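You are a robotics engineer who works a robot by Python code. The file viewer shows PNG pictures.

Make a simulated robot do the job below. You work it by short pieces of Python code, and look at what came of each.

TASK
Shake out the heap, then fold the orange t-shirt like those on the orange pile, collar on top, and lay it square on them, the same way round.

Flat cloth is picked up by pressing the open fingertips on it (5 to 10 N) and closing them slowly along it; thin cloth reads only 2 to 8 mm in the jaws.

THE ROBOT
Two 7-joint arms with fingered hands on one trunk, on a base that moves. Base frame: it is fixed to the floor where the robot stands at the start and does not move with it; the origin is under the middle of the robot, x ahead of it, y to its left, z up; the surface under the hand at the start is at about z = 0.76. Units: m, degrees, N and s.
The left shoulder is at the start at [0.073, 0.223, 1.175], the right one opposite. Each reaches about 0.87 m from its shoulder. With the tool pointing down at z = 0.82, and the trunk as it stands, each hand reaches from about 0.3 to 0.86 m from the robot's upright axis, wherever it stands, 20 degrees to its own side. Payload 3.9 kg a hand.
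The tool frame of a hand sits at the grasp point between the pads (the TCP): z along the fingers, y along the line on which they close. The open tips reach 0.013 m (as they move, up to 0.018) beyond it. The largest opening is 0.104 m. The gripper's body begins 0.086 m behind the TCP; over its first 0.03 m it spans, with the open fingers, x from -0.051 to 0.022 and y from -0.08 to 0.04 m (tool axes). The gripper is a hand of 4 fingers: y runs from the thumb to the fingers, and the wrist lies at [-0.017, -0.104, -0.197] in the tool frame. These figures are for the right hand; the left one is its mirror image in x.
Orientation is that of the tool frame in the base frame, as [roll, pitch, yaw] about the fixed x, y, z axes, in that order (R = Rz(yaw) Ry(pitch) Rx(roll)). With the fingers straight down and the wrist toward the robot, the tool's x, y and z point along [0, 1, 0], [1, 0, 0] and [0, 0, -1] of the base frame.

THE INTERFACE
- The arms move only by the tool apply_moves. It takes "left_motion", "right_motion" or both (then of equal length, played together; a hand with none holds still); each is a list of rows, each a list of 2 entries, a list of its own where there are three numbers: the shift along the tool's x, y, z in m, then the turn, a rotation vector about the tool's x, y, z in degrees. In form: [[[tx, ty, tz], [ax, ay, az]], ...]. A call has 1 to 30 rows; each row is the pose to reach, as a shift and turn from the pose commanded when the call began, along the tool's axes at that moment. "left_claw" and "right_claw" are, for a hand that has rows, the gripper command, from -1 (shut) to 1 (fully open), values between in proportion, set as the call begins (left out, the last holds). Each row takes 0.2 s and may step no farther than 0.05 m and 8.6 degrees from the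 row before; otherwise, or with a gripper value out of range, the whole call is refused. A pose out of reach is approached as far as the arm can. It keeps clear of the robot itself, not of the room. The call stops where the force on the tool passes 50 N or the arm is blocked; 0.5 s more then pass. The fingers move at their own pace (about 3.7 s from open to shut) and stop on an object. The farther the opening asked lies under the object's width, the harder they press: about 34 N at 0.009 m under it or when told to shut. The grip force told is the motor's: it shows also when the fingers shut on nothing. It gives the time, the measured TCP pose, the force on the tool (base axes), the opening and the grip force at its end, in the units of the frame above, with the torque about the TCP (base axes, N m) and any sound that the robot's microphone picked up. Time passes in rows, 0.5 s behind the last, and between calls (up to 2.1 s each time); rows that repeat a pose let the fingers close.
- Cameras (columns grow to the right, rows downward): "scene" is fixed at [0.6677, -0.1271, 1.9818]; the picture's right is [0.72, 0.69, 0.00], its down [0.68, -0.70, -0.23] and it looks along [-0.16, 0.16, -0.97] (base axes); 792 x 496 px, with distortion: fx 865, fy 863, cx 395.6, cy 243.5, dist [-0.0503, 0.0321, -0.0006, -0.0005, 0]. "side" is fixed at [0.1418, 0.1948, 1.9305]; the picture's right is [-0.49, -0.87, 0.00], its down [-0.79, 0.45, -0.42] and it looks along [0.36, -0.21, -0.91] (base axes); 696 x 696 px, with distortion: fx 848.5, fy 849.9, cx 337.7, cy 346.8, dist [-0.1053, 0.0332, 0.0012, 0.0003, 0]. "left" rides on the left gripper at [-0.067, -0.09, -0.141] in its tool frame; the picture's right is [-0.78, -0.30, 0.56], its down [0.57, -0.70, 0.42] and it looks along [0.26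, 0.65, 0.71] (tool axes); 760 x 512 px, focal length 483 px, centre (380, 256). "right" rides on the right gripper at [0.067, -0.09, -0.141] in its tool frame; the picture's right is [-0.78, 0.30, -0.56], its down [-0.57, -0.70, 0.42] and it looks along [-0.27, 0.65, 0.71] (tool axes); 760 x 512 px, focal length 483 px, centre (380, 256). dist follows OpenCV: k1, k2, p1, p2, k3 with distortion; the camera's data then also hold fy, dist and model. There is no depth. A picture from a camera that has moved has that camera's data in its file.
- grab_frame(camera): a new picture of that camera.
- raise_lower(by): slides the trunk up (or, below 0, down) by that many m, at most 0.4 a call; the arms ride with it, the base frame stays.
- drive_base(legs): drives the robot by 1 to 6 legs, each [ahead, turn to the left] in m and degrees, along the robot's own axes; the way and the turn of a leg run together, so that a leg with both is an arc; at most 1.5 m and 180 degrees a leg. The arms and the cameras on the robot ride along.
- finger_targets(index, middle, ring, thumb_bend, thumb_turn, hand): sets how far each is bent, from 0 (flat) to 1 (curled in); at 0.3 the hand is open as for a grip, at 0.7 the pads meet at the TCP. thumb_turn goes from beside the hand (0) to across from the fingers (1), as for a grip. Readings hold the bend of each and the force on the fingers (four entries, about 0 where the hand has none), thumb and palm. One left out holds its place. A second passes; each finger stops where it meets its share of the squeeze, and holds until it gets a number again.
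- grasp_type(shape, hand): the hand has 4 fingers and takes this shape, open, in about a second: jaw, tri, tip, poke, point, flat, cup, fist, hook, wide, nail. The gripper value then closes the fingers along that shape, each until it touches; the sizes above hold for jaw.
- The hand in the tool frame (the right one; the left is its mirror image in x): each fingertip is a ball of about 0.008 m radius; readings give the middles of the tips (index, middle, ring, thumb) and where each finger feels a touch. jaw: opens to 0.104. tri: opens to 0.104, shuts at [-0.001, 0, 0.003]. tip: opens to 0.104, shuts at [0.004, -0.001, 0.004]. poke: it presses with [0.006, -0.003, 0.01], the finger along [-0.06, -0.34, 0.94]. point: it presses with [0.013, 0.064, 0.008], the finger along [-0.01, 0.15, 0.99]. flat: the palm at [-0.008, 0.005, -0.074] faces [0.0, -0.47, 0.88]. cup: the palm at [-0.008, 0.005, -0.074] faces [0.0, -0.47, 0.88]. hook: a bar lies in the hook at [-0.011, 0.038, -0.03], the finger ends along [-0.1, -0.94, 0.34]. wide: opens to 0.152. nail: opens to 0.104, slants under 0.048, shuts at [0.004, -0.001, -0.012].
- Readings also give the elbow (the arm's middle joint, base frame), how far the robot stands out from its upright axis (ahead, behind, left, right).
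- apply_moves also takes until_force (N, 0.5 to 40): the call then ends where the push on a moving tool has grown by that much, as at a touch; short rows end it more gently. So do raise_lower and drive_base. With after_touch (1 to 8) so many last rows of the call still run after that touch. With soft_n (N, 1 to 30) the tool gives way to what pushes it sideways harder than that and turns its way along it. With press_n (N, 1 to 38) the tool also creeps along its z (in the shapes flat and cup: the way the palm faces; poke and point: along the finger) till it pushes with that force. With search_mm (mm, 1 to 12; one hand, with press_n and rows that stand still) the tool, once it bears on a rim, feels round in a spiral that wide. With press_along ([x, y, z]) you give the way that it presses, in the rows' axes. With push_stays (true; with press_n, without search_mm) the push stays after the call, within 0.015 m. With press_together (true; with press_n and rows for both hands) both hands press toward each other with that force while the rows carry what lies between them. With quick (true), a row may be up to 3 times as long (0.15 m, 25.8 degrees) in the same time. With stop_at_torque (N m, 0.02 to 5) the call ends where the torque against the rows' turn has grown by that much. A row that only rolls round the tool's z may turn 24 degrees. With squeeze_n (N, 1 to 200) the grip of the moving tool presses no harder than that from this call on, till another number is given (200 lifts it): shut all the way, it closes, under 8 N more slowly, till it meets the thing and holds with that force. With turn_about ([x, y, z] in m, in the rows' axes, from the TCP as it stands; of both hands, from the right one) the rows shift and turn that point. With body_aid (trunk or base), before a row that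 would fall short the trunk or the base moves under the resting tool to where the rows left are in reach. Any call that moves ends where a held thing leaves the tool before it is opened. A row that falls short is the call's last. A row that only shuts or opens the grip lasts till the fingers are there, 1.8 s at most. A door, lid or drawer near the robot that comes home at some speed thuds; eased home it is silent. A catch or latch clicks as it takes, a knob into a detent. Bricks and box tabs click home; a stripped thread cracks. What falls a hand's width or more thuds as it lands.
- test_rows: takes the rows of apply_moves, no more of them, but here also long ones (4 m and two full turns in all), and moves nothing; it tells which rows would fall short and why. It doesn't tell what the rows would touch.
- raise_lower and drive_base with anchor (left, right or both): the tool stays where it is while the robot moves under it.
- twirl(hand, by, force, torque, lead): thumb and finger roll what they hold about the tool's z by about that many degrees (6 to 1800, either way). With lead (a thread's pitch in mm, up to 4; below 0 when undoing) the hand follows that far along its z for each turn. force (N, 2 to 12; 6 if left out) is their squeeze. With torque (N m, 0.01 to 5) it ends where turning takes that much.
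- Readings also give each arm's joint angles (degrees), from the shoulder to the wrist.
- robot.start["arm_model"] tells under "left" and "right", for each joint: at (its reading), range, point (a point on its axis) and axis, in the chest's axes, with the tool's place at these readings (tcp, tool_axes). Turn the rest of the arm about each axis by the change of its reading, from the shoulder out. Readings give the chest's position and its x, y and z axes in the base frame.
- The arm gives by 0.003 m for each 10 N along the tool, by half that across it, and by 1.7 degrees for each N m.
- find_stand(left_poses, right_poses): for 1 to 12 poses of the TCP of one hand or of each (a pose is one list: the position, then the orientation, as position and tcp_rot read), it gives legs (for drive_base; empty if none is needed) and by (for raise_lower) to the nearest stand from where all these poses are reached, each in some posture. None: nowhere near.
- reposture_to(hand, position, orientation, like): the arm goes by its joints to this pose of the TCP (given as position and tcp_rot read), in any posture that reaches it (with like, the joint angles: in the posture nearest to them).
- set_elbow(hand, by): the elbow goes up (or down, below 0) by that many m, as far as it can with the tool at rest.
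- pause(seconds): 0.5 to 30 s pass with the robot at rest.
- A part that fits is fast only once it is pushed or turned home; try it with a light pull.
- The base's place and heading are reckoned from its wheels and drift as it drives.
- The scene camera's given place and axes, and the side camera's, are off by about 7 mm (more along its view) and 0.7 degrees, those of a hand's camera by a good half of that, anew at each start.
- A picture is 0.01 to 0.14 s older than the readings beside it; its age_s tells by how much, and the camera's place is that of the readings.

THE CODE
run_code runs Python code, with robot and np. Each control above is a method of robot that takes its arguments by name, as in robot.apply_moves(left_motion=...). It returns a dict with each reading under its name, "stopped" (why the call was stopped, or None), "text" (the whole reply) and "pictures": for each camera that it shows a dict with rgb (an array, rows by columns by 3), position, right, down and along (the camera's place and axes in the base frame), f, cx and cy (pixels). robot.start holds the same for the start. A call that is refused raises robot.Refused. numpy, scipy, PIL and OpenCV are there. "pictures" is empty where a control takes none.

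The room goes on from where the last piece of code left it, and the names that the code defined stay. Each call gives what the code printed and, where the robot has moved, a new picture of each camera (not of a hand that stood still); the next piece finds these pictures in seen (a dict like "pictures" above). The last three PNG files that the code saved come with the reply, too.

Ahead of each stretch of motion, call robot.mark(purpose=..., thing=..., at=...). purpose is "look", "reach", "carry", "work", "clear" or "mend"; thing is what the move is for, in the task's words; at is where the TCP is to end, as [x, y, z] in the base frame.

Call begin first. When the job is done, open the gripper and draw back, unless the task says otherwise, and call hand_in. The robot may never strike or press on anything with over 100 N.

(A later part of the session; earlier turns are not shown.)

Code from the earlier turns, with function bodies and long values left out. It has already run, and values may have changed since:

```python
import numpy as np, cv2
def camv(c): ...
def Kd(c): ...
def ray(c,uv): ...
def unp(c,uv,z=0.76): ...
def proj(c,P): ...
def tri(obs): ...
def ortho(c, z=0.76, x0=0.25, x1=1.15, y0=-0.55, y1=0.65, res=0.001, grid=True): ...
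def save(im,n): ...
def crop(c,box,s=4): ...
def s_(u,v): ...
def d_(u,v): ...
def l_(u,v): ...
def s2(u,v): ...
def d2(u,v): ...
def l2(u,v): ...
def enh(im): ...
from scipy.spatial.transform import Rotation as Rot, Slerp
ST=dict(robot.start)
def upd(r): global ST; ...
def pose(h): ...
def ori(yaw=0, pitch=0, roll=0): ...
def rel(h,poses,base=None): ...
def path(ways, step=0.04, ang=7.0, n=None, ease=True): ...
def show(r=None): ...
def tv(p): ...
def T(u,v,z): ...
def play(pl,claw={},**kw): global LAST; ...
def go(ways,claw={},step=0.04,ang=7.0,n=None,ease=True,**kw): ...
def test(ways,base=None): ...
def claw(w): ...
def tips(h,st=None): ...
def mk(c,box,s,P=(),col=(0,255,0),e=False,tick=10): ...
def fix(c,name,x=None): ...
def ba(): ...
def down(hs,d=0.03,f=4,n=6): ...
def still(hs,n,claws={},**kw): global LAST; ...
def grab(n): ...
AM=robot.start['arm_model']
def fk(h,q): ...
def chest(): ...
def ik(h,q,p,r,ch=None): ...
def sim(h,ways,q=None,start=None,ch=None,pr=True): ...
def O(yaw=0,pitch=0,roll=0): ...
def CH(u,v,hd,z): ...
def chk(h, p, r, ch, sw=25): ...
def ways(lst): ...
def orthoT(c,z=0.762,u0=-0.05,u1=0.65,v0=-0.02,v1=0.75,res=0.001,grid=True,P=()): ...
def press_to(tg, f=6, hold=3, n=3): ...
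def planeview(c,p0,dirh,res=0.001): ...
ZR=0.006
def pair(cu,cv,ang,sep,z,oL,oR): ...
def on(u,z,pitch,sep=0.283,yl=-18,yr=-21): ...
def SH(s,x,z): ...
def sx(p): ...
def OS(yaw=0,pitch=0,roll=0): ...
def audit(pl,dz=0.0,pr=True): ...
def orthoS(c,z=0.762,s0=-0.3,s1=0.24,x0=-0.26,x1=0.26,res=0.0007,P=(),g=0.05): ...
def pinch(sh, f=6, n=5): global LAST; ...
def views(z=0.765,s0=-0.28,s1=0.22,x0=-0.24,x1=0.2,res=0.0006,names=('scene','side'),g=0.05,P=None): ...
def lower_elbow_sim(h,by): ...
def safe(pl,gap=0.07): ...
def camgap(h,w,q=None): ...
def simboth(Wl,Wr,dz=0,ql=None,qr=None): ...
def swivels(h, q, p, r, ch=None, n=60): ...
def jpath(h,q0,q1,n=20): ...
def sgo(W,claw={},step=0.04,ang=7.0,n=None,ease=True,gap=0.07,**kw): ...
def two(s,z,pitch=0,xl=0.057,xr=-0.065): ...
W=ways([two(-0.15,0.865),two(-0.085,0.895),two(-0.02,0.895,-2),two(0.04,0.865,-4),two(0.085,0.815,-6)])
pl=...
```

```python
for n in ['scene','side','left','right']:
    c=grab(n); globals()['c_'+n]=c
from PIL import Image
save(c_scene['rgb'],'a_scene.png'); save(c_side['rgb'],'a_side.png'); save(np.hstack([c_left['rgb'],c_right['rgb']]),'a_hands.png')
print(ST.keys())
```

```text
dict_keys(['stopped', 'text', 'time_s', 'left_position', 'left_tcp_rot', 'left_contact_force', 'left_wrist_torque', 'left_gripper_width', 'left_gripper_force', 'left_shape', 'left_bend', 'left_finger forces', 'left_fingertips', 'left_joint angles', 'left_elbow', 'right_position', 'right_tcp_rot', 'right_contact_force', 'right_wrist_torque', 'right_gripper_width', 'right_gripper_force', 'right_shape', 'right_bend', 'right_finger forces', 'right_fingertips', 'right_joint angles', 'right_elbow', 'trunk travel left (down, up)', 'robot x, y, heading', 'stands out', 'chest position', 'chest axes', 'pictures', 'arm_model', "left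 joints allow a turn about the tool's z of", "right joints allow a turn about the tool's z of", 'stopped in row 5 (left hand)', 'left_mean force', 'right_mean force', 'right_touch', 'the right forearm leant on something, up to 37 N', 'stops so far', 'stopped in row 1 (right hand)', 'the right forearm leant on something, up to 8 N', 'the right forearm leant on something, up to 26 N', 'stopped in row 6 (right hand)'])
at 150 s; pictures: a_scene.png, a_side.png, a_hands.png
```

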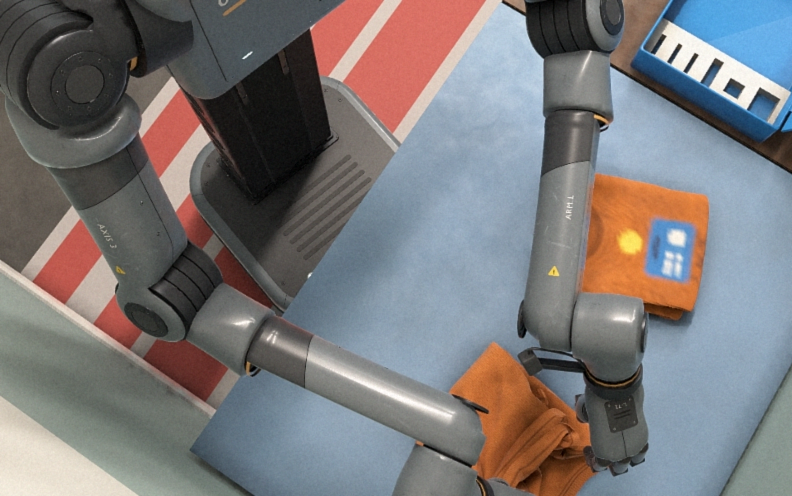

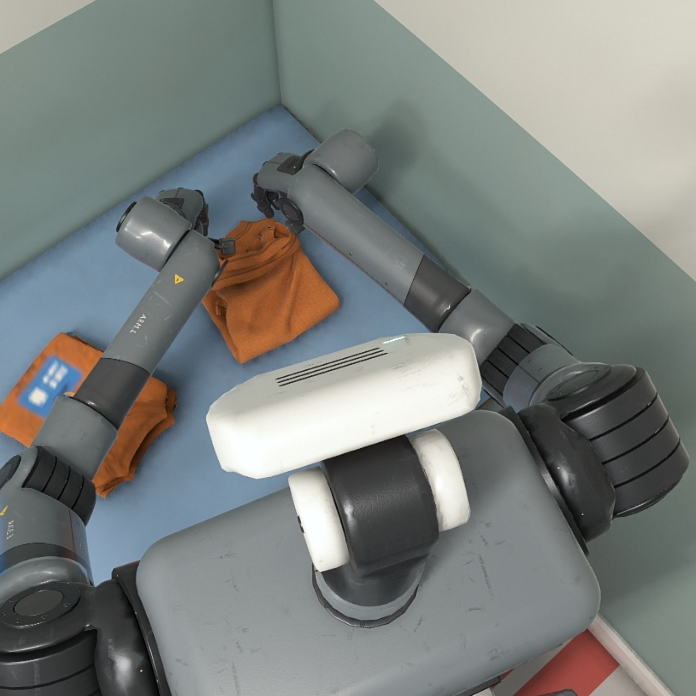

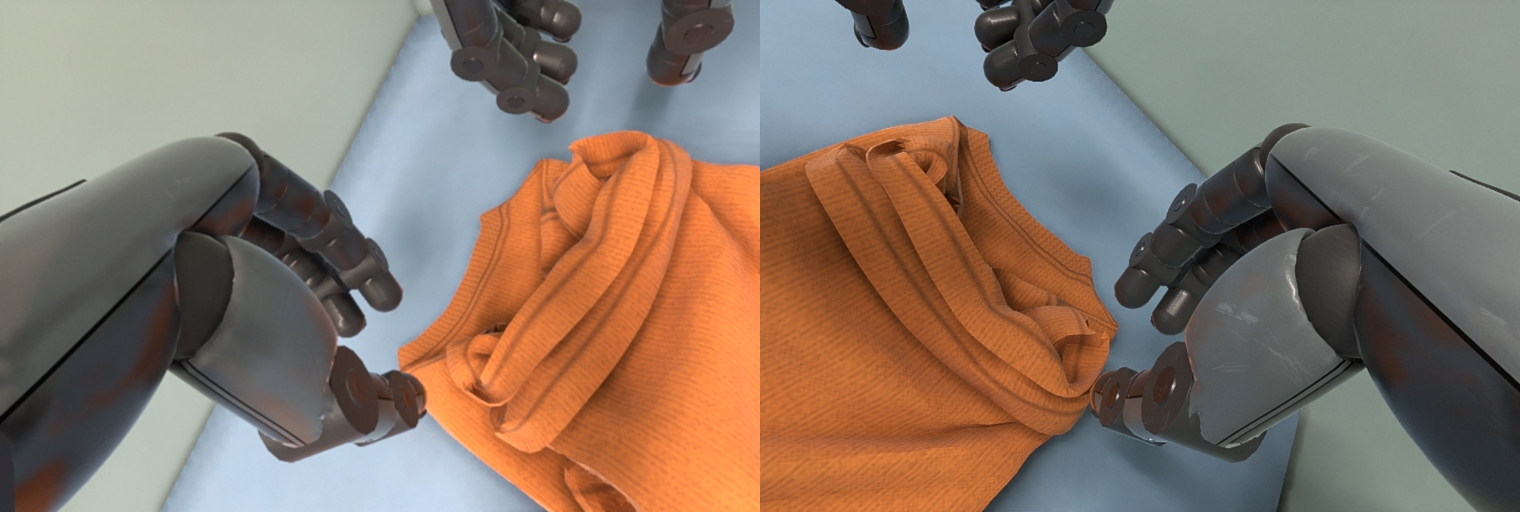

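```python
for k in ST:
    if 'leant' in k or 'stop' in k: print(k, ':', ST[k])
print(ST['text'])
save(views(0.768,-0.12,0.24,-0.18,0.15,0.0005,g=0.025),'b1.png')
save(np.hstack([orthoT(c_scene,0.787,0.15,0.55,0.40,0.78,0.0006),orthoT(c_side,0.787,0.15,0.55,0.40,0.78,0.0006)]),'b2.png')
save(views(0.775,-0.12,0.24,-0.18,0.15,0.0005,names=('left','right'),g=0.025),'b3.png')
```

```text
stopped : None
stopped in row 5 (left hand) : the force on the tool changed by as much as was asked; the commanded pose now lies on the row's line, as far along as the tool got
the right forearm leant on something, up to 37 N : 
stops so far : 2
stopped in row 1 (right hand) : the arm was blocked (forearm on something outside); the commanded pose is now the measured one
the right forearm leant on something, up to 8 N : 
the right forearm leant on something, up to 26 N : 
stopped in row 6 (right hand) : the arm was blocked; the commanded pose is now the measured one
time_s: 150.2
left_position: [0.8228, 0.0645, 0.8624]
left_tcp_rot: [179.8, 0.3, 62.2]
left_contact_force: [-0.1, 0.0, 0.2]
left_wrist_torque: [0.03, 0.01, 0.0]
left_gripper_width: 0.027
left_gripper_force: 0.1
left_shape: jaw
left_bend: [0.6, 0.6, 0.6, 0.59, 1.0]
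left_finger forces: [0.1, 0.1, 0.1, 0.1, 0.0, 0.0]
left_fingertips: [[-0.009, 0.0216, 0.0038], [0.0113, 0.0205, 0.0044], [0.0306, 0.0211, 0.0001], [-0.0002, -0.0217, 0.0028]]
left_joint angles: [40.1, 14.8, -51.1, 69.1, 20.9, -51.8, 33.7]
left_elbow: [0.4761, 0.357, 1.0941]
right_position: [0.8115, -0.0772, 0.8678]
right_tcp_rot: [-179.8, 0.2, 110.4]
right_contact_force: [-0.1, 0.5, 0.0]
right_wrist_torque: [-0.08, -0.01, -0.04]
right_gripper_width: 0.0258
right_gripper_force: 0.1
right_shape: jaw
right_bend: [0.6, 0.6, 0.6, 0.6, 1.0]
right_finger forces: [0.0, 0.0, 0.1, 0.0, 0.0, 0.1]
right_fingertips: [[0.0084, 0.0211, 0.0039], [-0.0109, 0.021, 0.0041], [-0.0312, 0.0211, -0.0001], [0.0003, -0.0216, 0.0034]]
right_joint angles: [25.8, 17.6, -22.3, 78.5, 26.5, -58.6, -1.2]
right_elbow: [0.3721, -0.1719, 1.0599]
left joints allow a turn about the tool's z of: [60.0, -50.0]
right joints allow a turn about the tool's z of: [40.0, -60.0]
trunk travel left (down, up): [-0.751, 0.189]
robot x, y, heading: [0.1711, 0.1376, -5.1]
stands out: [0.72, 0.24, 0.33, 0.36]
chest position: [0.1708, 0.1356, 1.298]
chest axes: [[0.9957, -0.0932, -0.0001], [0.0932, 0.9957, 0.0], [0.0001, 0.0, 1.0]]
stops so far: 2
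at 150 s; pictures: b1.png, b2.png, b3.png
```

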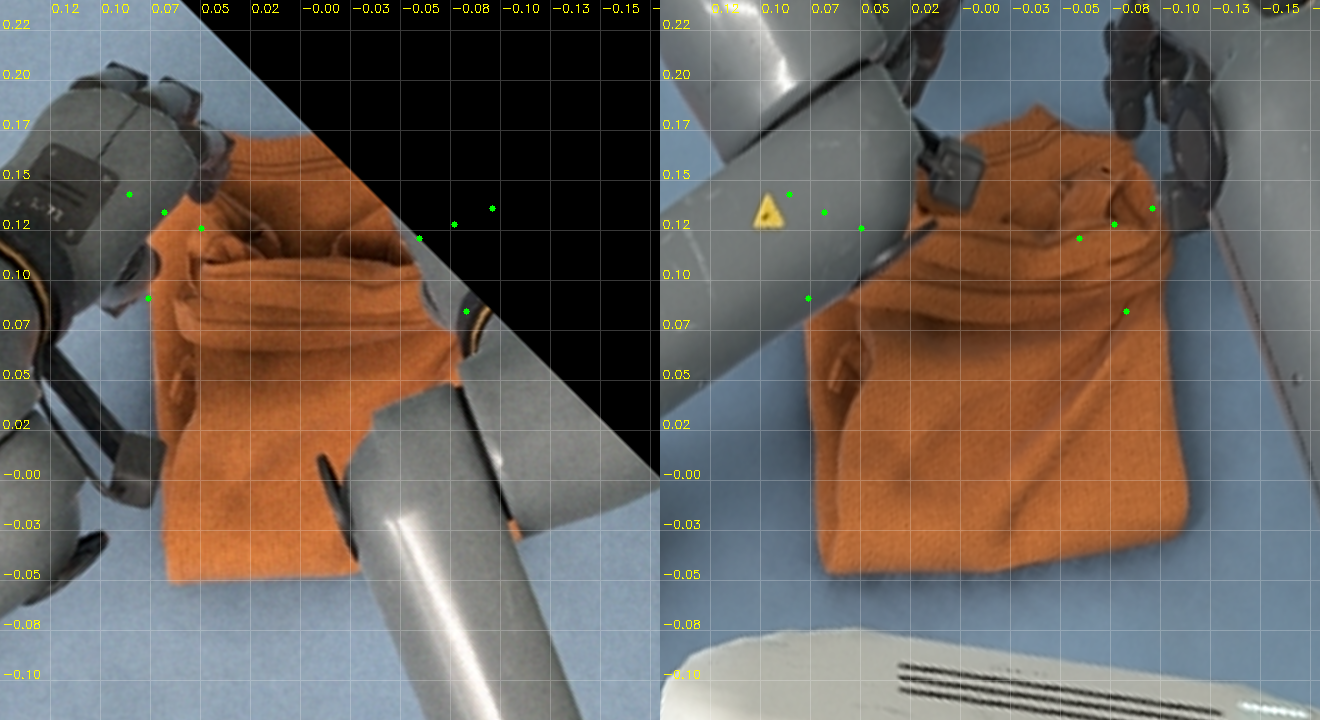

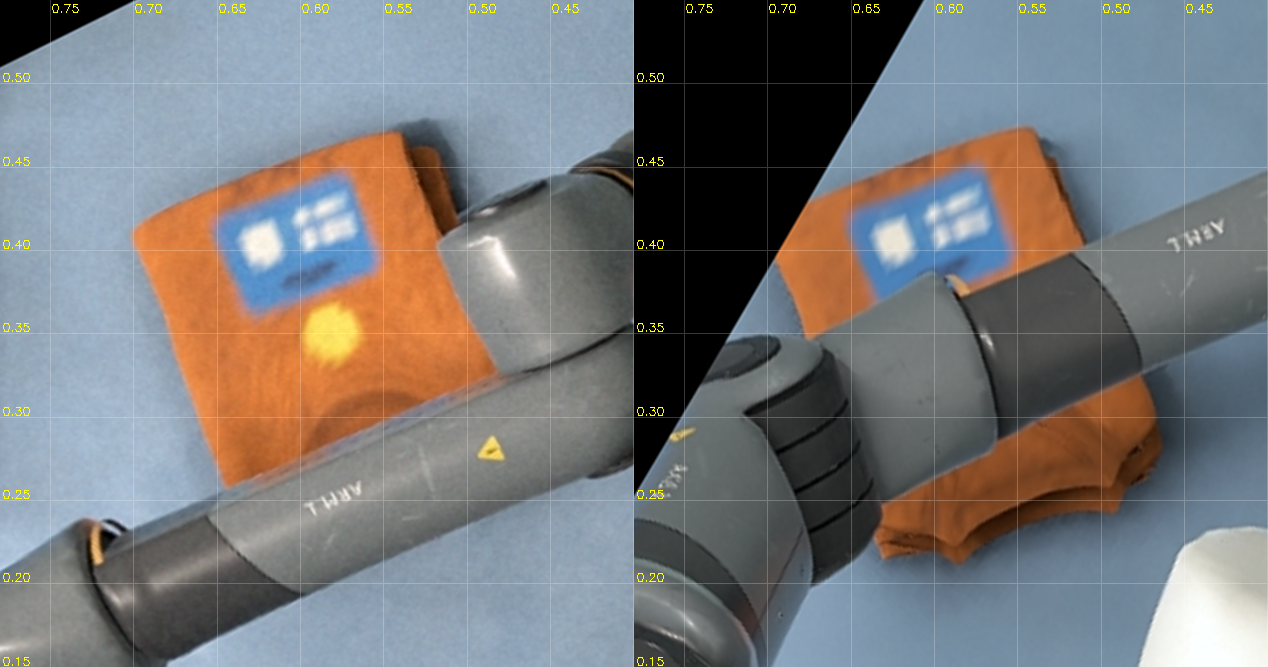

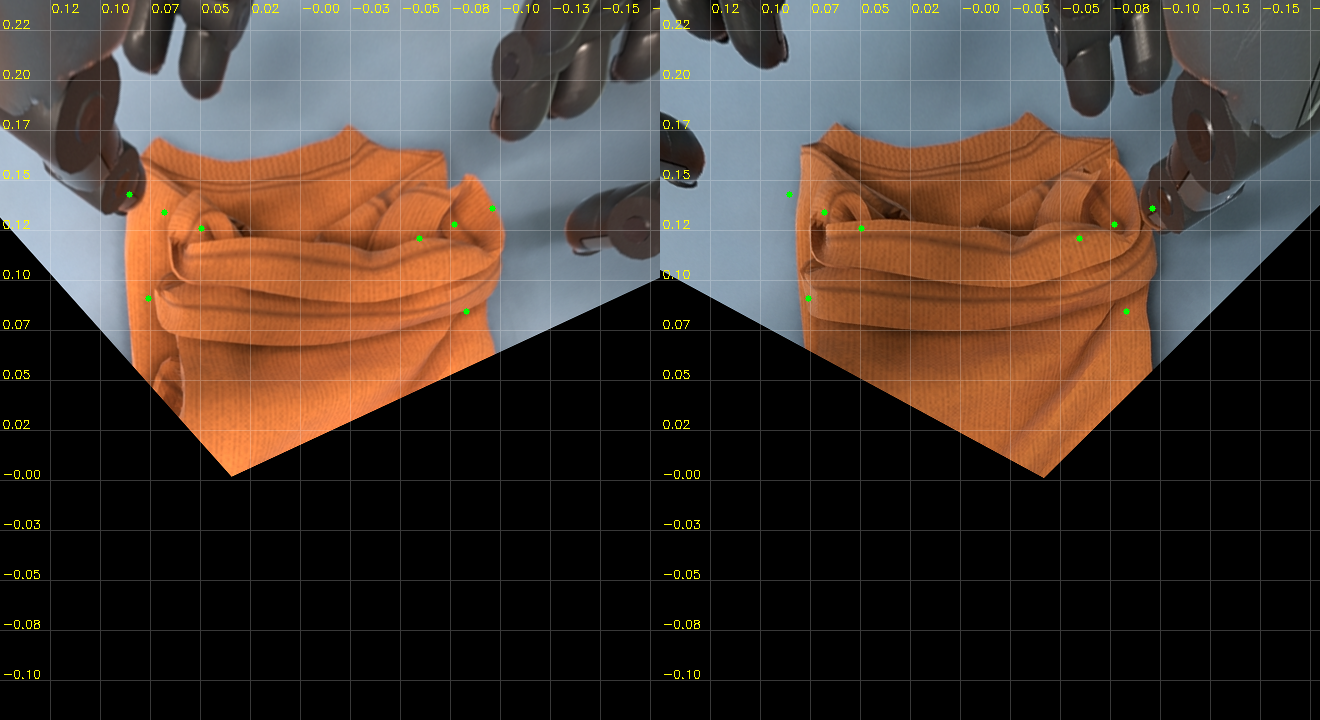

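```python
print(robot.start['stands out'], robot.start['chest position'], robot.start['robot x, y, heading'])
p=robot.start['pictures']
save(p['scene']['rgb'],'s0.png'); save(p['side']['rgb'],'s1.png')
save(np.hstack([orthoT(c_scene,0.25,-0.6,0.2,0.1,0.95,0.0013),orthoT(fix(p['scene'],'scene'),0.25,-0.7,0.1,0.0,0.85,0.0013)]),'s2.png')
print(tv(np.array([0,0,0.])))
```

```text
[0.56, 0.24, 0.31, 0.31] [0.0, -0.0002, 1.1743] [-0.0003, -0.003, 0.0]
[-0.4033202   0.41306514]
at 150 s; pictures: s0.png, s1.png, s2.png
```

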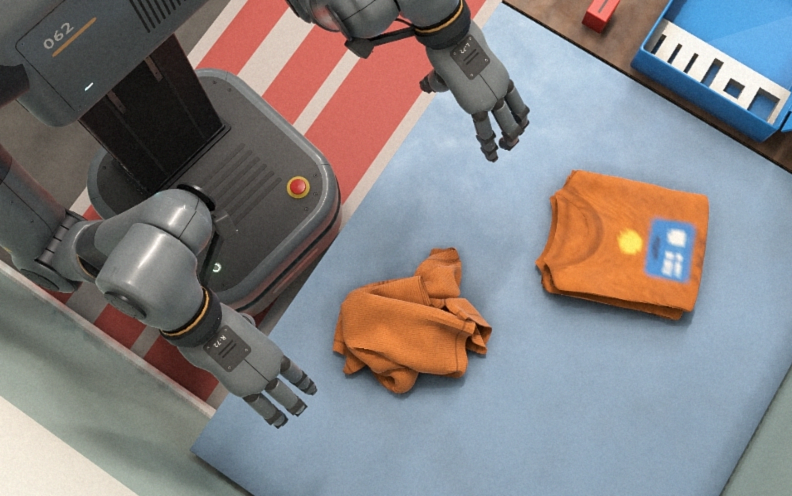

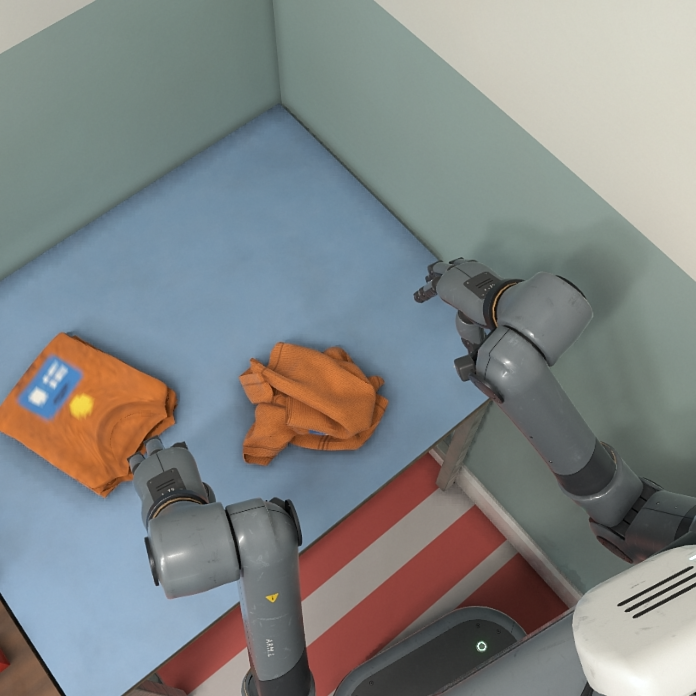

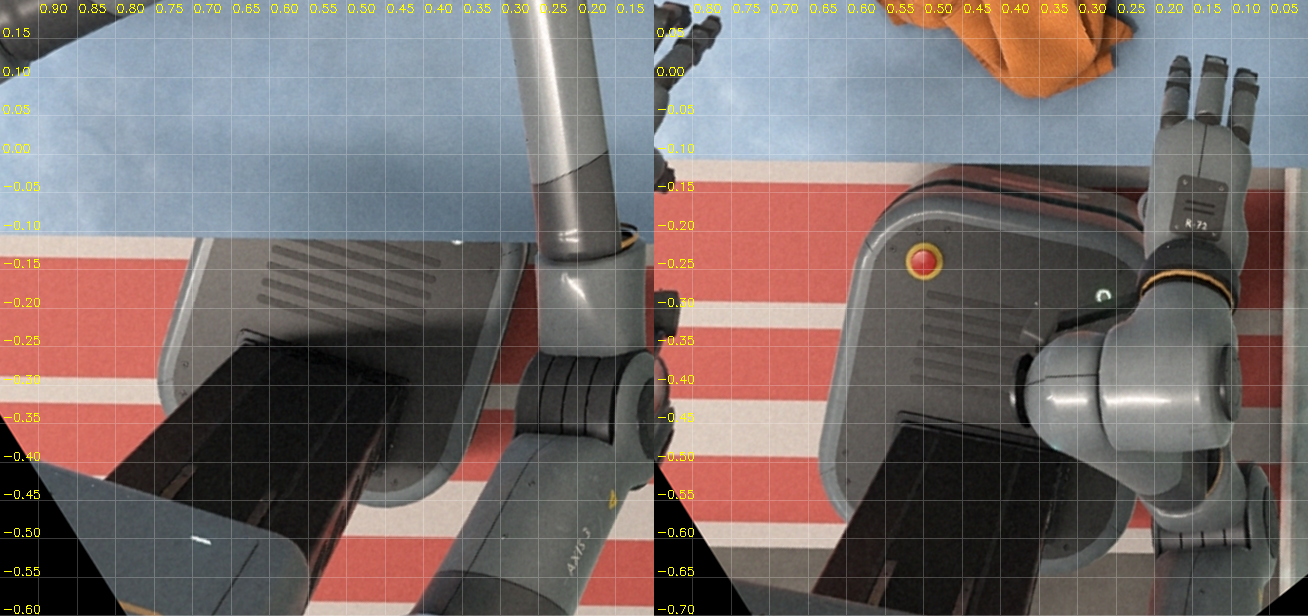

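```python
PA=7.5
def dirS(a): return np.array([np.cos(np.radians(a)),np.sin(np.radians(a))])
W0=0.034; D0=W0/2
edge={'left':np.array([-0.049,0.047]),'right':np.array([-0.031,-0.092])}
yw={'left':PA-26,'right':PA+24}
fin={h:edge[h]+0.018*dirS(PA)+np.array([0,0.004]) for h in edge}
st={h:fin[h]-D0*dirS(yw[h]) for h in edge}
print(fin,st)
PT=10
Wd={h:[(SH(st[h][0]+0.02,st[h][1],0.845+(ZR if h=='right' else 0)),OS(yw[h],PT*0.8)),(SH(st[h][0],st[h][1],0.803+(ZR if h=='right' else 0)),OS(yw[h],PT))] for h in edge}
pl=path(Wd); print(safe(pl,0.0))
Q={}
for h in edge:
    z=ZR if h=='right' else 0
    w=Wd[h]+[(SH(*fin[h],0.78+z),OS(yw[h],PT)),(SH(fin[h][0]+0.02,fin[h][1]+0.01,0.88+z),OS(yw[h],PT)),(SH(fin[h][0]+0.02,fin[h][1]+0.04,1.04+z),OS(yw[h],PT))]
    Q[h]=sim(h,w)
print(AM['right']['range'])
```

```text
{'left': array([-0.03115399,  0.05334947]), 'right': array([-0.01315399, -0.08565053])} {'left': array([-0.04727549,  0.05874365]), 'right': array([-0.02764888, -0.094533  ])}
left rows 6 margins [ 78.  39.  88.  49. 142.  57. 110.] err 0.0 elbow-wall 0.695 wrist-wall 0.408 elbow z 1.024 end q [ 12.  18. -59.  90. -22. -50.  62.]
right rows 6 margins [ 63.  42. 125.  40. 129.  56. 154.] err 0.0 elbow-wall 0.159 wrist-wall 0.135 elbow z 1.03 end q [ -3.  25. -21. 101.  35. -44. -18.]
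arm gap 0.049
True
left [0.685 0.061 0.845] q [ 16.  18. -56.  95. -13. -57.  55.] err 0.0 elb [0.366 0.404 1.031] wall elb 0.685 wrist 0.429
left [0.665 0.062 0.803] q [ 11.  18. -58.  90. -22. -50.  61.] err 0.0 elb [0.343 0.405 1.024] wall elb 0.743 wrist 0.436
left [0.681 0.056 0.78 ] q [ 14.  15. -58.  82. -23. -46.  64.] err 0.0 elb [0.353 0.389 1.024] wall elb 0.73 wrist 0.427
left [0.701 0.065 0.88 ] q [ 17.  20. -55.  99. -11. -60.  54.] err 0.0 elb [0.376 0.41  1.036] wall elb 0.733 wrist 0.433
left [0.702 0.095 1.04 ] q [ 24.  23. -45. 121.   3. -83.  44.] err 0.0 elb [0.415 0.422 1.059] wall elb 0.749 wrist 0.462
right [ 0.699 -0.092  0.851] q [  2.  26. -20. 104.  34. -52. -13.] err 0.0 elb [ 0.245 -0.213  1.034] wall elb 0.158 wrist 0.135
right [ 0.679 -0.092  0.809] q [ -3.  25. -21. 101.  35. -43. -18.] err 0.0 elb [ 0.222 -0.207  1.031] wall elb 0.159 wrist 0.137
right [ 0.694 -0.083  0.786] q [  0.  23. -22.  95.  35. -40. -19.] err 0.0 elb [ 0.24  -0.197  1.027] wall elb 0.169 wrist 0.143
right [ 0.714 -0.074  0.886] q [  4.  25. -20. 107.  33. -54. -11.] err 0.0 elb [ 0.257 -0.207  1.033] wall elb 0.162 wrist 0.148
right [ 0.715 -0.044  1.046] q [ 14.  26. -16. 123.  33. -77.   2.] err 0.0 elb [ 0.312 -0.215  1.049] wall elb 0.144 wrist 0.177
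[[-66.0, 170.0], [-23.0, 147.0], [-147.0, 147.0], [2.0, 144.0], [-164.0, 164.0], [-115.0, 115.0], [-172.0, 172.0]]
at 150 s; pictures: scene, side
```

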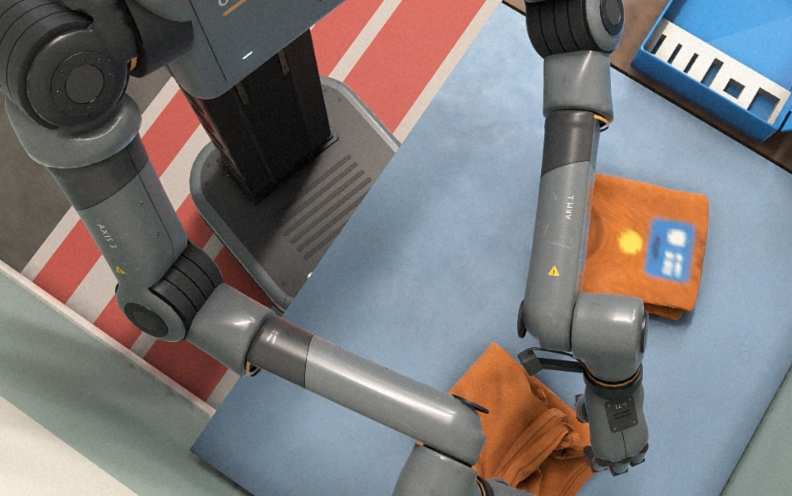

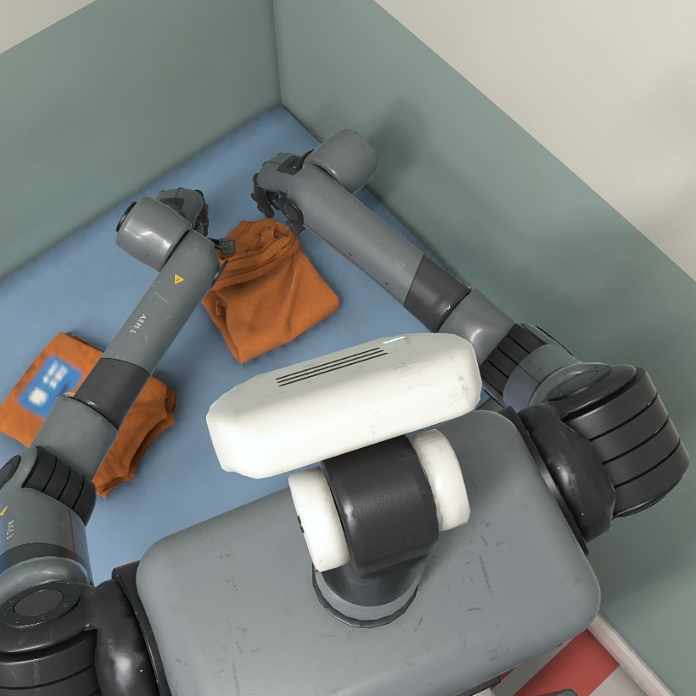

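```python
YL,YR=-21,20
yw={'left':PA+YL,'right':PA+YR}
st={h:fin[h]-D0*dirS(yw[h]) for h in edge}
Wd={h:[(SH(st[h][0]+0.02,st[h][1],0.845+(ZR if h=='right' else 0)),OS(yw[h],PT*0.8)),(SH(st[h][0],st[h][1],0.803+(ZR if h=='right' else 0)),OS(yw[h],PT))] for h in edge}
pl=path(Wd); audit(pl)
PC=np.array([0.2415,0.538]); PAng=21.2
def PL(a,x,z):
    d=dirS(PAng); q=PC+a*d+x*np.array([-d[1],d[0]]); return T(q[0],q[1],z)
def ax_(p):
    d=dirS(PAng); q=tv(p)-PC; return np.array([q@d,q@np.array([-d[1],d[0]])])
print([ax_(T(*c,0.787)).round(3) for c in [(0.411,0.701),(0.472,0.540),(0.296,0.468),(0.232,0.635),(0.258,0.491),(0.225,0.585),(0.447,0.622)]])
cp,cr=chest(); print(tv(cp))
for turn in (26,30):
  print('turn',turn)
  for h in edge:
    z=ZR if h=='right' else 0; sg=1 if h=='left' else -1; Y=YL if h=='left' else YR
    w=Wd[h]+[(SH(*fin[h],0.78+z),OS(yw[h],PT)),(SH(fin[h][0]+0.02,fin[h][1]+0.01,0.88+z),OS(yw[h],PT)),(SH(fin[h][0]+0.01,fin[h][1]+0.04,1.04+z),OS(yw[h],PT*0.5))]
    q=sim(h,w,pr=False)
    Rz=Rot.from_euler('z',turn,degrees=True); c0=np.array([cp[0],cp[1],0])
    p1=c0+Rz.apply(w[-1][0]-c0); r1=Rz*w[-1][1]; ch=(cp,Rz*cr)
    print(h,'after turn',ax_(p1).round(3))
    w2=[(PL(-0.02,sg*0.07,1.03+z),O(PAng+Y,0)),(PL(0.1,sg*0.07,0.93+z),O(PAng+Y,0)),(PL(0.2,sg*0.07,0.815+z),O(PAng+Y,0)),(PL(0.24,sg*0.07,0.83+z),O(PAng+Y,0))]
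    sim(h,w2,q,(p1,r1),ch)
```

```text
left rows 6 margins [ 78.  39.  87.  51. 139.  54. 105.] err 0.0001 elbow-wall 0.693 wrist-wall 0.407 elbow z 1.023 end q [ 12.  16. -60.  88. -25. -54.  67.]
right rows 6 margins [ 62.  42. 125.  40. 135.  56. 160.] err 0.0 elbow-wall 0.167 wrist-wall 0.144 elbow z 1.027 end q [ -4.  23. -21. 102.  29. -43. -12.]
arm gap 0.046 ok True
[array([0.217, 0.091]), array([ 0.216, -0.081]), array([ 0.025, -0.085]), array([0.026, 0.094]), array([-0.002, -0.05 ]), array([0.002, 0.05 ]), array([0.222, 0.004])]
[-0.21031354  0.51459558]
turn 26
left after turn [0.085 0.048]
left [0.556 0.291 1.03 ] q [  16.   20.  -53.  134.   -4. -102.   50.] err 0.0 elb [0.227 0.471 1.034] wall elb 0.833 wrist 0.612
left [0.658 0.355 0.93 ] q [ 19.  22. -46. 108.   3. -78.  46.] err 0.0 elb [0.243 0.488 1.045] wall elb 0.837 wrist 0.656
left [0.743 0.408 0.815] q [ 29.  16. -47.  72.   7. -52.  44.] err 0.0 elb [0.299 0.471 1.061] wall elb 0.82 wrist 0.692
left [0.777 0.429 0.83 ] q [ 36.  15. -45.  64.  13. -50.  41.] err 0.0 elb [0.33 0.47 1.08] wall elb 0.814 wrist 0.706
right after turn [ 0.083 -0.092]
right [0.63  0.172 1.036] q [  3.  26. -22. 141.  24. -92.  11.] err 0.0 elb [ 0.395 -0.142  1.035] wall elb 0.2 wrist 0.384
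right [0.732 0.236 0.936] q [ 14.  21. -26. 108.  23. -73.   6.] err 0.0 elb [ 0.442 -0.094  1.039] wall elb 0.202 wrist 0.428
right [0.817 0.289 0.821] q [ 30.  13. -30.  67.  27. -50.  -2.] err 0.0 elb [ 0.492 -0.017  1.065] wall elb 0.243 wrist 0.464
right [0.851 0.31  0.836] q [ 39.  11. -30.  55.  32. -48.  -5.] err 0.0 elb [0.52  0.015 1.093] wall elb 0.307 wrist 0.478
turn 30
left after turn [0.09  0.085]
left [0.556 0.291 1.03 ] q [  18.   17.  -55.  131.   -3. -101.   49.] err 0.0 elb [0.222 0.466 1.035] wall elb 0.83 wrist 0.612
left [0.658 0.355 0.93 ] q [ 23.  19. -49. 105.   4. -77.  46.] err 0.0 elb [0.24  0.482 1.047] wall elb 0.833 wrist 0.656
left [0.743 0.408 0.815] q [ 33.  12. -50.  67.   8. -51.  44.] err 0.0 elb [0.299 0.463 1.068] wall elb 0.812 wrist 0.692
left [0.777 0.429 0.83 ] q [ 40.  10. -48.  59.  14. -48.  40.] err 0.0 elb [0.33  0.46  1.089] wall elb 0.804 wrist 0.706
right after turn [ 0.098 -0.055]
right [0.63  0.172 1.036] q [ -2.  27. -18. 143.  24. -92.  11.] err 0.0 elb [ 0.395 -0.143  1.036] wall elb 0.199 wrist 0.384
right [0.732 0.236 0.936] q [ 10.  23. -22. 112.  23. -73.   6.] err 0.0 elb [ 0.443 -0.094  1.037] wall elb 0.202 wrist 0.428
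right [0.817 0.289 0.821] q [ 26.  16. -26.  72.  26. -51.  -1.] err 0.0 elb [ 0.494 -0.02   1.057] wall elb 0.243 wrist 0.464
right [0.851 0.31  0.836] q [ 34.  14. -26.  61.  30. -50.  -3.] err 0.0 elb [0.522 0.01  1.081] wall elb 0.304 wrist 0.478
at 150 s; pictures: none, as the robot has not moved
```

```python
YL,YR=-18,17
yw={'left':PA+YL,'right':PA+YR}
st={h:fin[h]-D0*dirS(yw[h]) for h in edge}
Wd={h:[(SH(st[h][0]+0.025,st[h][1],0.845+(ZR if h=='right' else 0)),OS(yw[h],PT*0.8)),(SH(st[h][0],st[h][1],0.803+(ZR if h=='right' else 0)),OS(yw[h],PT))] for h in edge}
robot.mark(purpose='reach',thing='fold end of the folded orange t-shirt',at=list(SH(*st['left'],0.78)))
r=sgo(Wd,{'left':claw(W0),'right':claw(W0)},gap=0.015)
print({h:[np.round(sx(t),3).tolist()+[round(t[2],3)] for t in tips(h)] for h in edge})
save(views(0.766,-0.11,0.09,-0.17,0.13,0.0005,names=('left','right'),g=0.025),'b3.png')
save(views(0.766,-0.11,0.22,-0.17,0.13,0.0005,g=0.025),'b1.png')
```

```text
left rows 6 margins [ 78.  38.  87.  52. 138.  53. 102.] err 0.0 elbow-wall 0.692 wrist-wall 0.405 elbow z 1.022 end q [ 12.  15. -60.  87. -26. -57.  70.]
right rows 6 margins [ 61.  42. 125.  40. 138.  56. 164.] err 0.0 elbow-wall 0.17 wrist-wall 0.15 elbow z 1.024 end q [ -5.  22. -21. 102.  24. -42.  -8.]
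arm gap 0.038
t 152.0 stopped None
  left [0.6627, 0.0604, 0.8032] [170.1, -0.3, 77.4] F [0.2, 0.1, 0.5] w 0.0338 g 0.1 elb [0.3438, 0.3921, 1.0218] q [12.0, 15.2, -60.0, 87.6, -26.3, -56.8, 69.9] wall 0.735
  right [0.6774, -0.091, 0.8085] [169.8, 0.2, 112.7] F [0.4, 0.0, 0.0] w 0.0323 g 0.0 elb [0.2101, -0.1889, 1.0242] q [-5.2, 21.5, -20.9, 101.8, 24.5, -42.2, -8.9] wall 0.188
{'left': [[-0.025, 0.043, np.float64(0.803)], [-0.022, 0.064, np.float64(0.803)], [-0.019, 0.083, np.float64(0.808)], [-0.074, 0.062, np.float64(0.795)]], 'right': [[-0.01, -0.076, np.float64(0.809)], [-0.001, -0.093, np.float64(0.809)], [0.007, -0.112, np.float64(0.813)], [-0.052, -0.104, np.float64(0.8)]]}
at 152 s; pictures: scene, right, left, side, b3.png, b1.png
```

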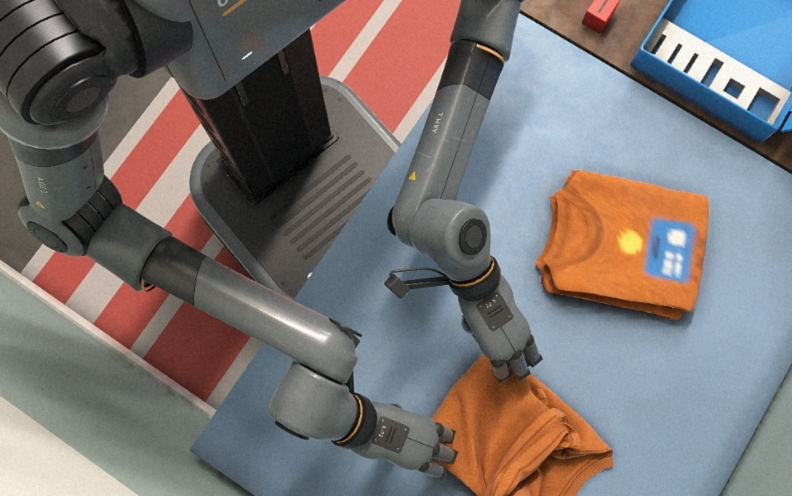

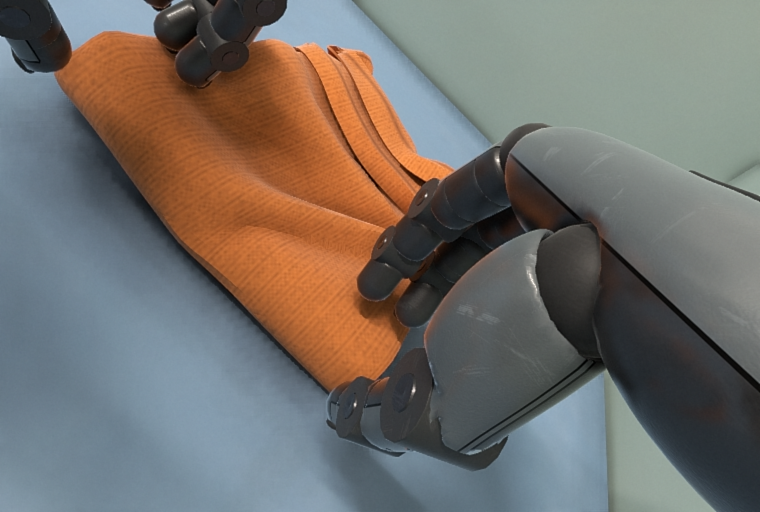

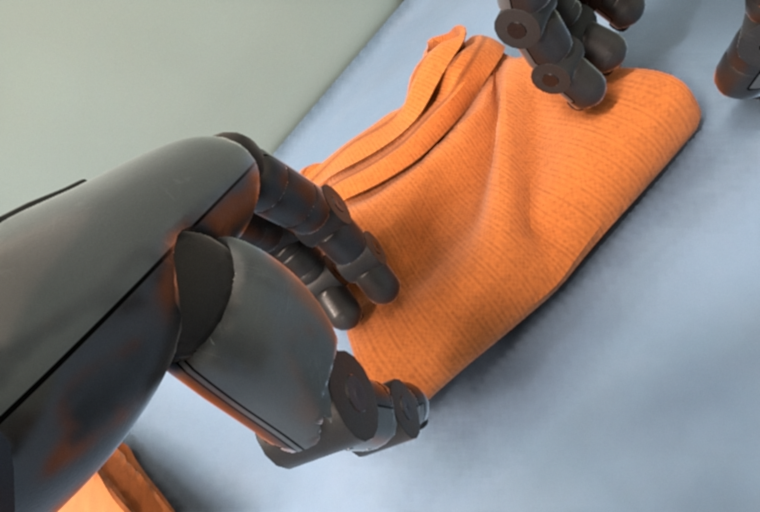

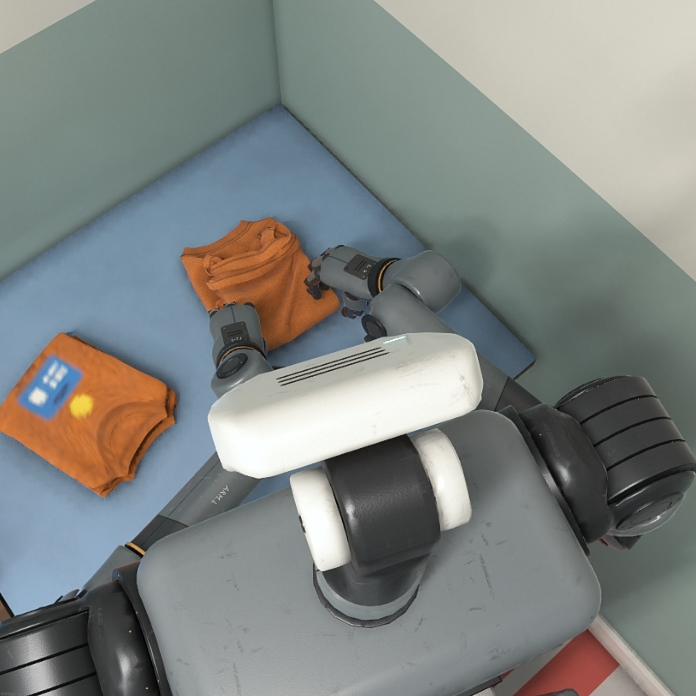

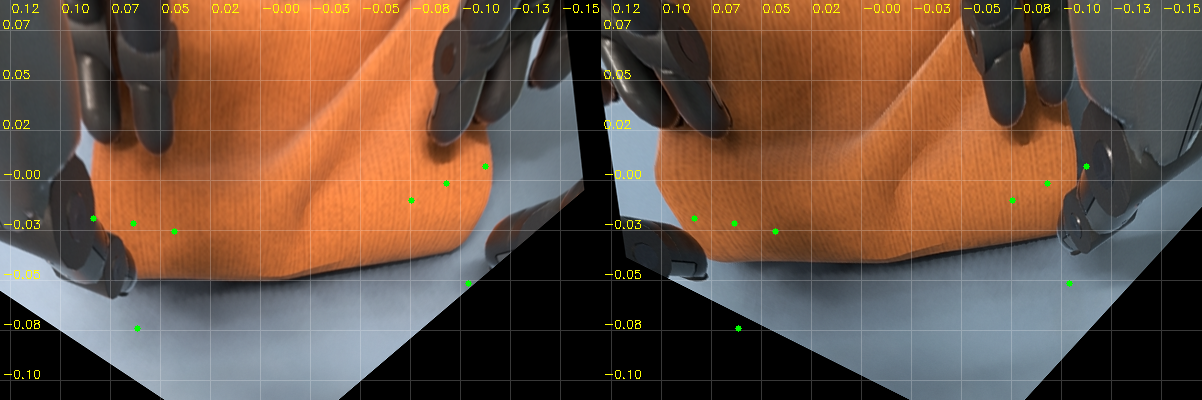

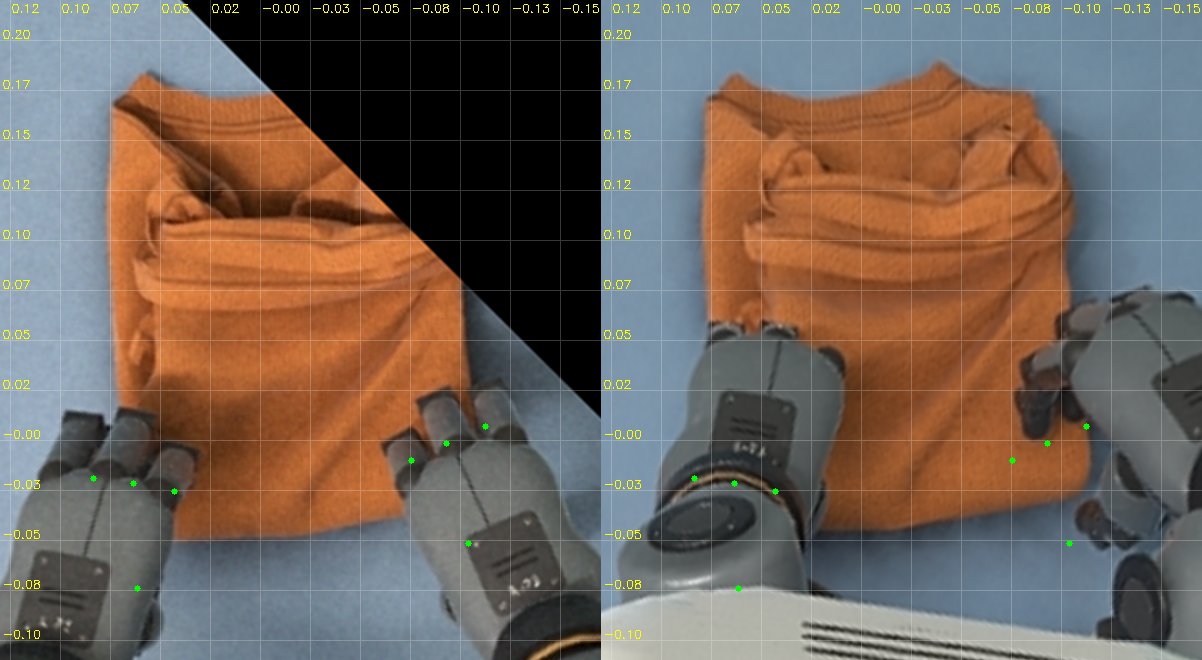

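```python
pL,rL=pose('left'); pR,rR=pose('right'); sL=sx(pL); sR=sx(pR)
W={'left':[(SH(sL[0]-0.001,sL[1]-0.006,0.799),rL),(SH(sL[0]-0.001,sL[1]-0.007,0.785),rL)],'right':[(SH(sR[0]-0.002,sR[1]+0.007,0.805),rR),(SH(sR[0]-0.002,sR[1]+0.008,0.791),rR)]}
r=sgo(W,n=3,ease=False,gap=0.01)
r=still(['left','right'],6,press_n=6); show(r)
for h in edge: print(h,ST[h+'_finger forces'],[np.round(sx(t),3).tolist()+[round(float(t[2]),3)] for t in tips(h)])
```

```text
left rows 3 margins [ 78.  36.  86.  58. 136.  58.  99.] err 0.0001 elbow-wall 0.725 wrist-wall 0.411 elbow z 1.021 end q [ 12.  13. -61.  83. -28. -55.  73.]
right rows 3 margins [ 61.  43. 125.  42. 141.  73. 163.] err 0.0001 elbow-wall 0.193 wrist-wall 0.161 elbow z 1.021 end q [ -5.  20. -22.  99.  23. -40.  -9.]
arm gap 0.027
t 153.0 stopped None
  left [0.662, 0.0535, 0.7853] [170.1, -0.3, 77.4] F [0.0, 0.0, 0.6] w 0.0338 g 0.1 elb [0.344, 0.3819, 1.021] q [12.3, 13.4, -60.6, 82.9, -28.1, -54.5, 72.2] wall 0.724
  right [0.6757, -0.0824, 0.7908] [169.8, 0.2, 112.7] F [0.4, 0.2, 0.3] w 0.0323 g 0.0 elb [0.2109, -0.1812, 1.0221] q [-5.1, 20.0, -22.0, 98.9, 23.1, -39.8, -9.1] wall 0.196
t 154.7 stopped None
  left [0.6641, 0.0528, 0.774] [170.1, -0.2, 77.3] F [-0.2, 0.1, 1.1] w 0.0338 g 0.0 elb [0.3449, 0.378, 1.021] q [12.7, 12.6, -60.7, 80.0, -29.0, -52.7, 73.6] wall 0.72
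  right [0.6769, -0.0818, 0.7805] [169.7, 0.2, 112.7] F [0.0, 0.0, 2.1] w 0.0323 g 0.1 elb [0.2142, -0.179, 1.021] q [-4.7, 19.6, -22.3, 96.8, 23.3, -38.1, -9.7] wall 0.197
left [0.1, 0.0, 0.1, 0.0, 0.1, 0.0] [[-0.025, 0.036, 0.774], [-0.02, 0.056, 0.774], [-0.017, 0.076, 0.778], [-0.072, 0.054, 0.766]]
right [0.0, 0.0, 0.0, 0.0, 0.0, 0.0] [[-0.011, -0.067, 0.781], [-0.002, -0.084, 0.781], [0.006, -0.103, 0.785], [-0.052, -0.095, 0.772]]
at 155 s; pictures: scene, right, left, side
```

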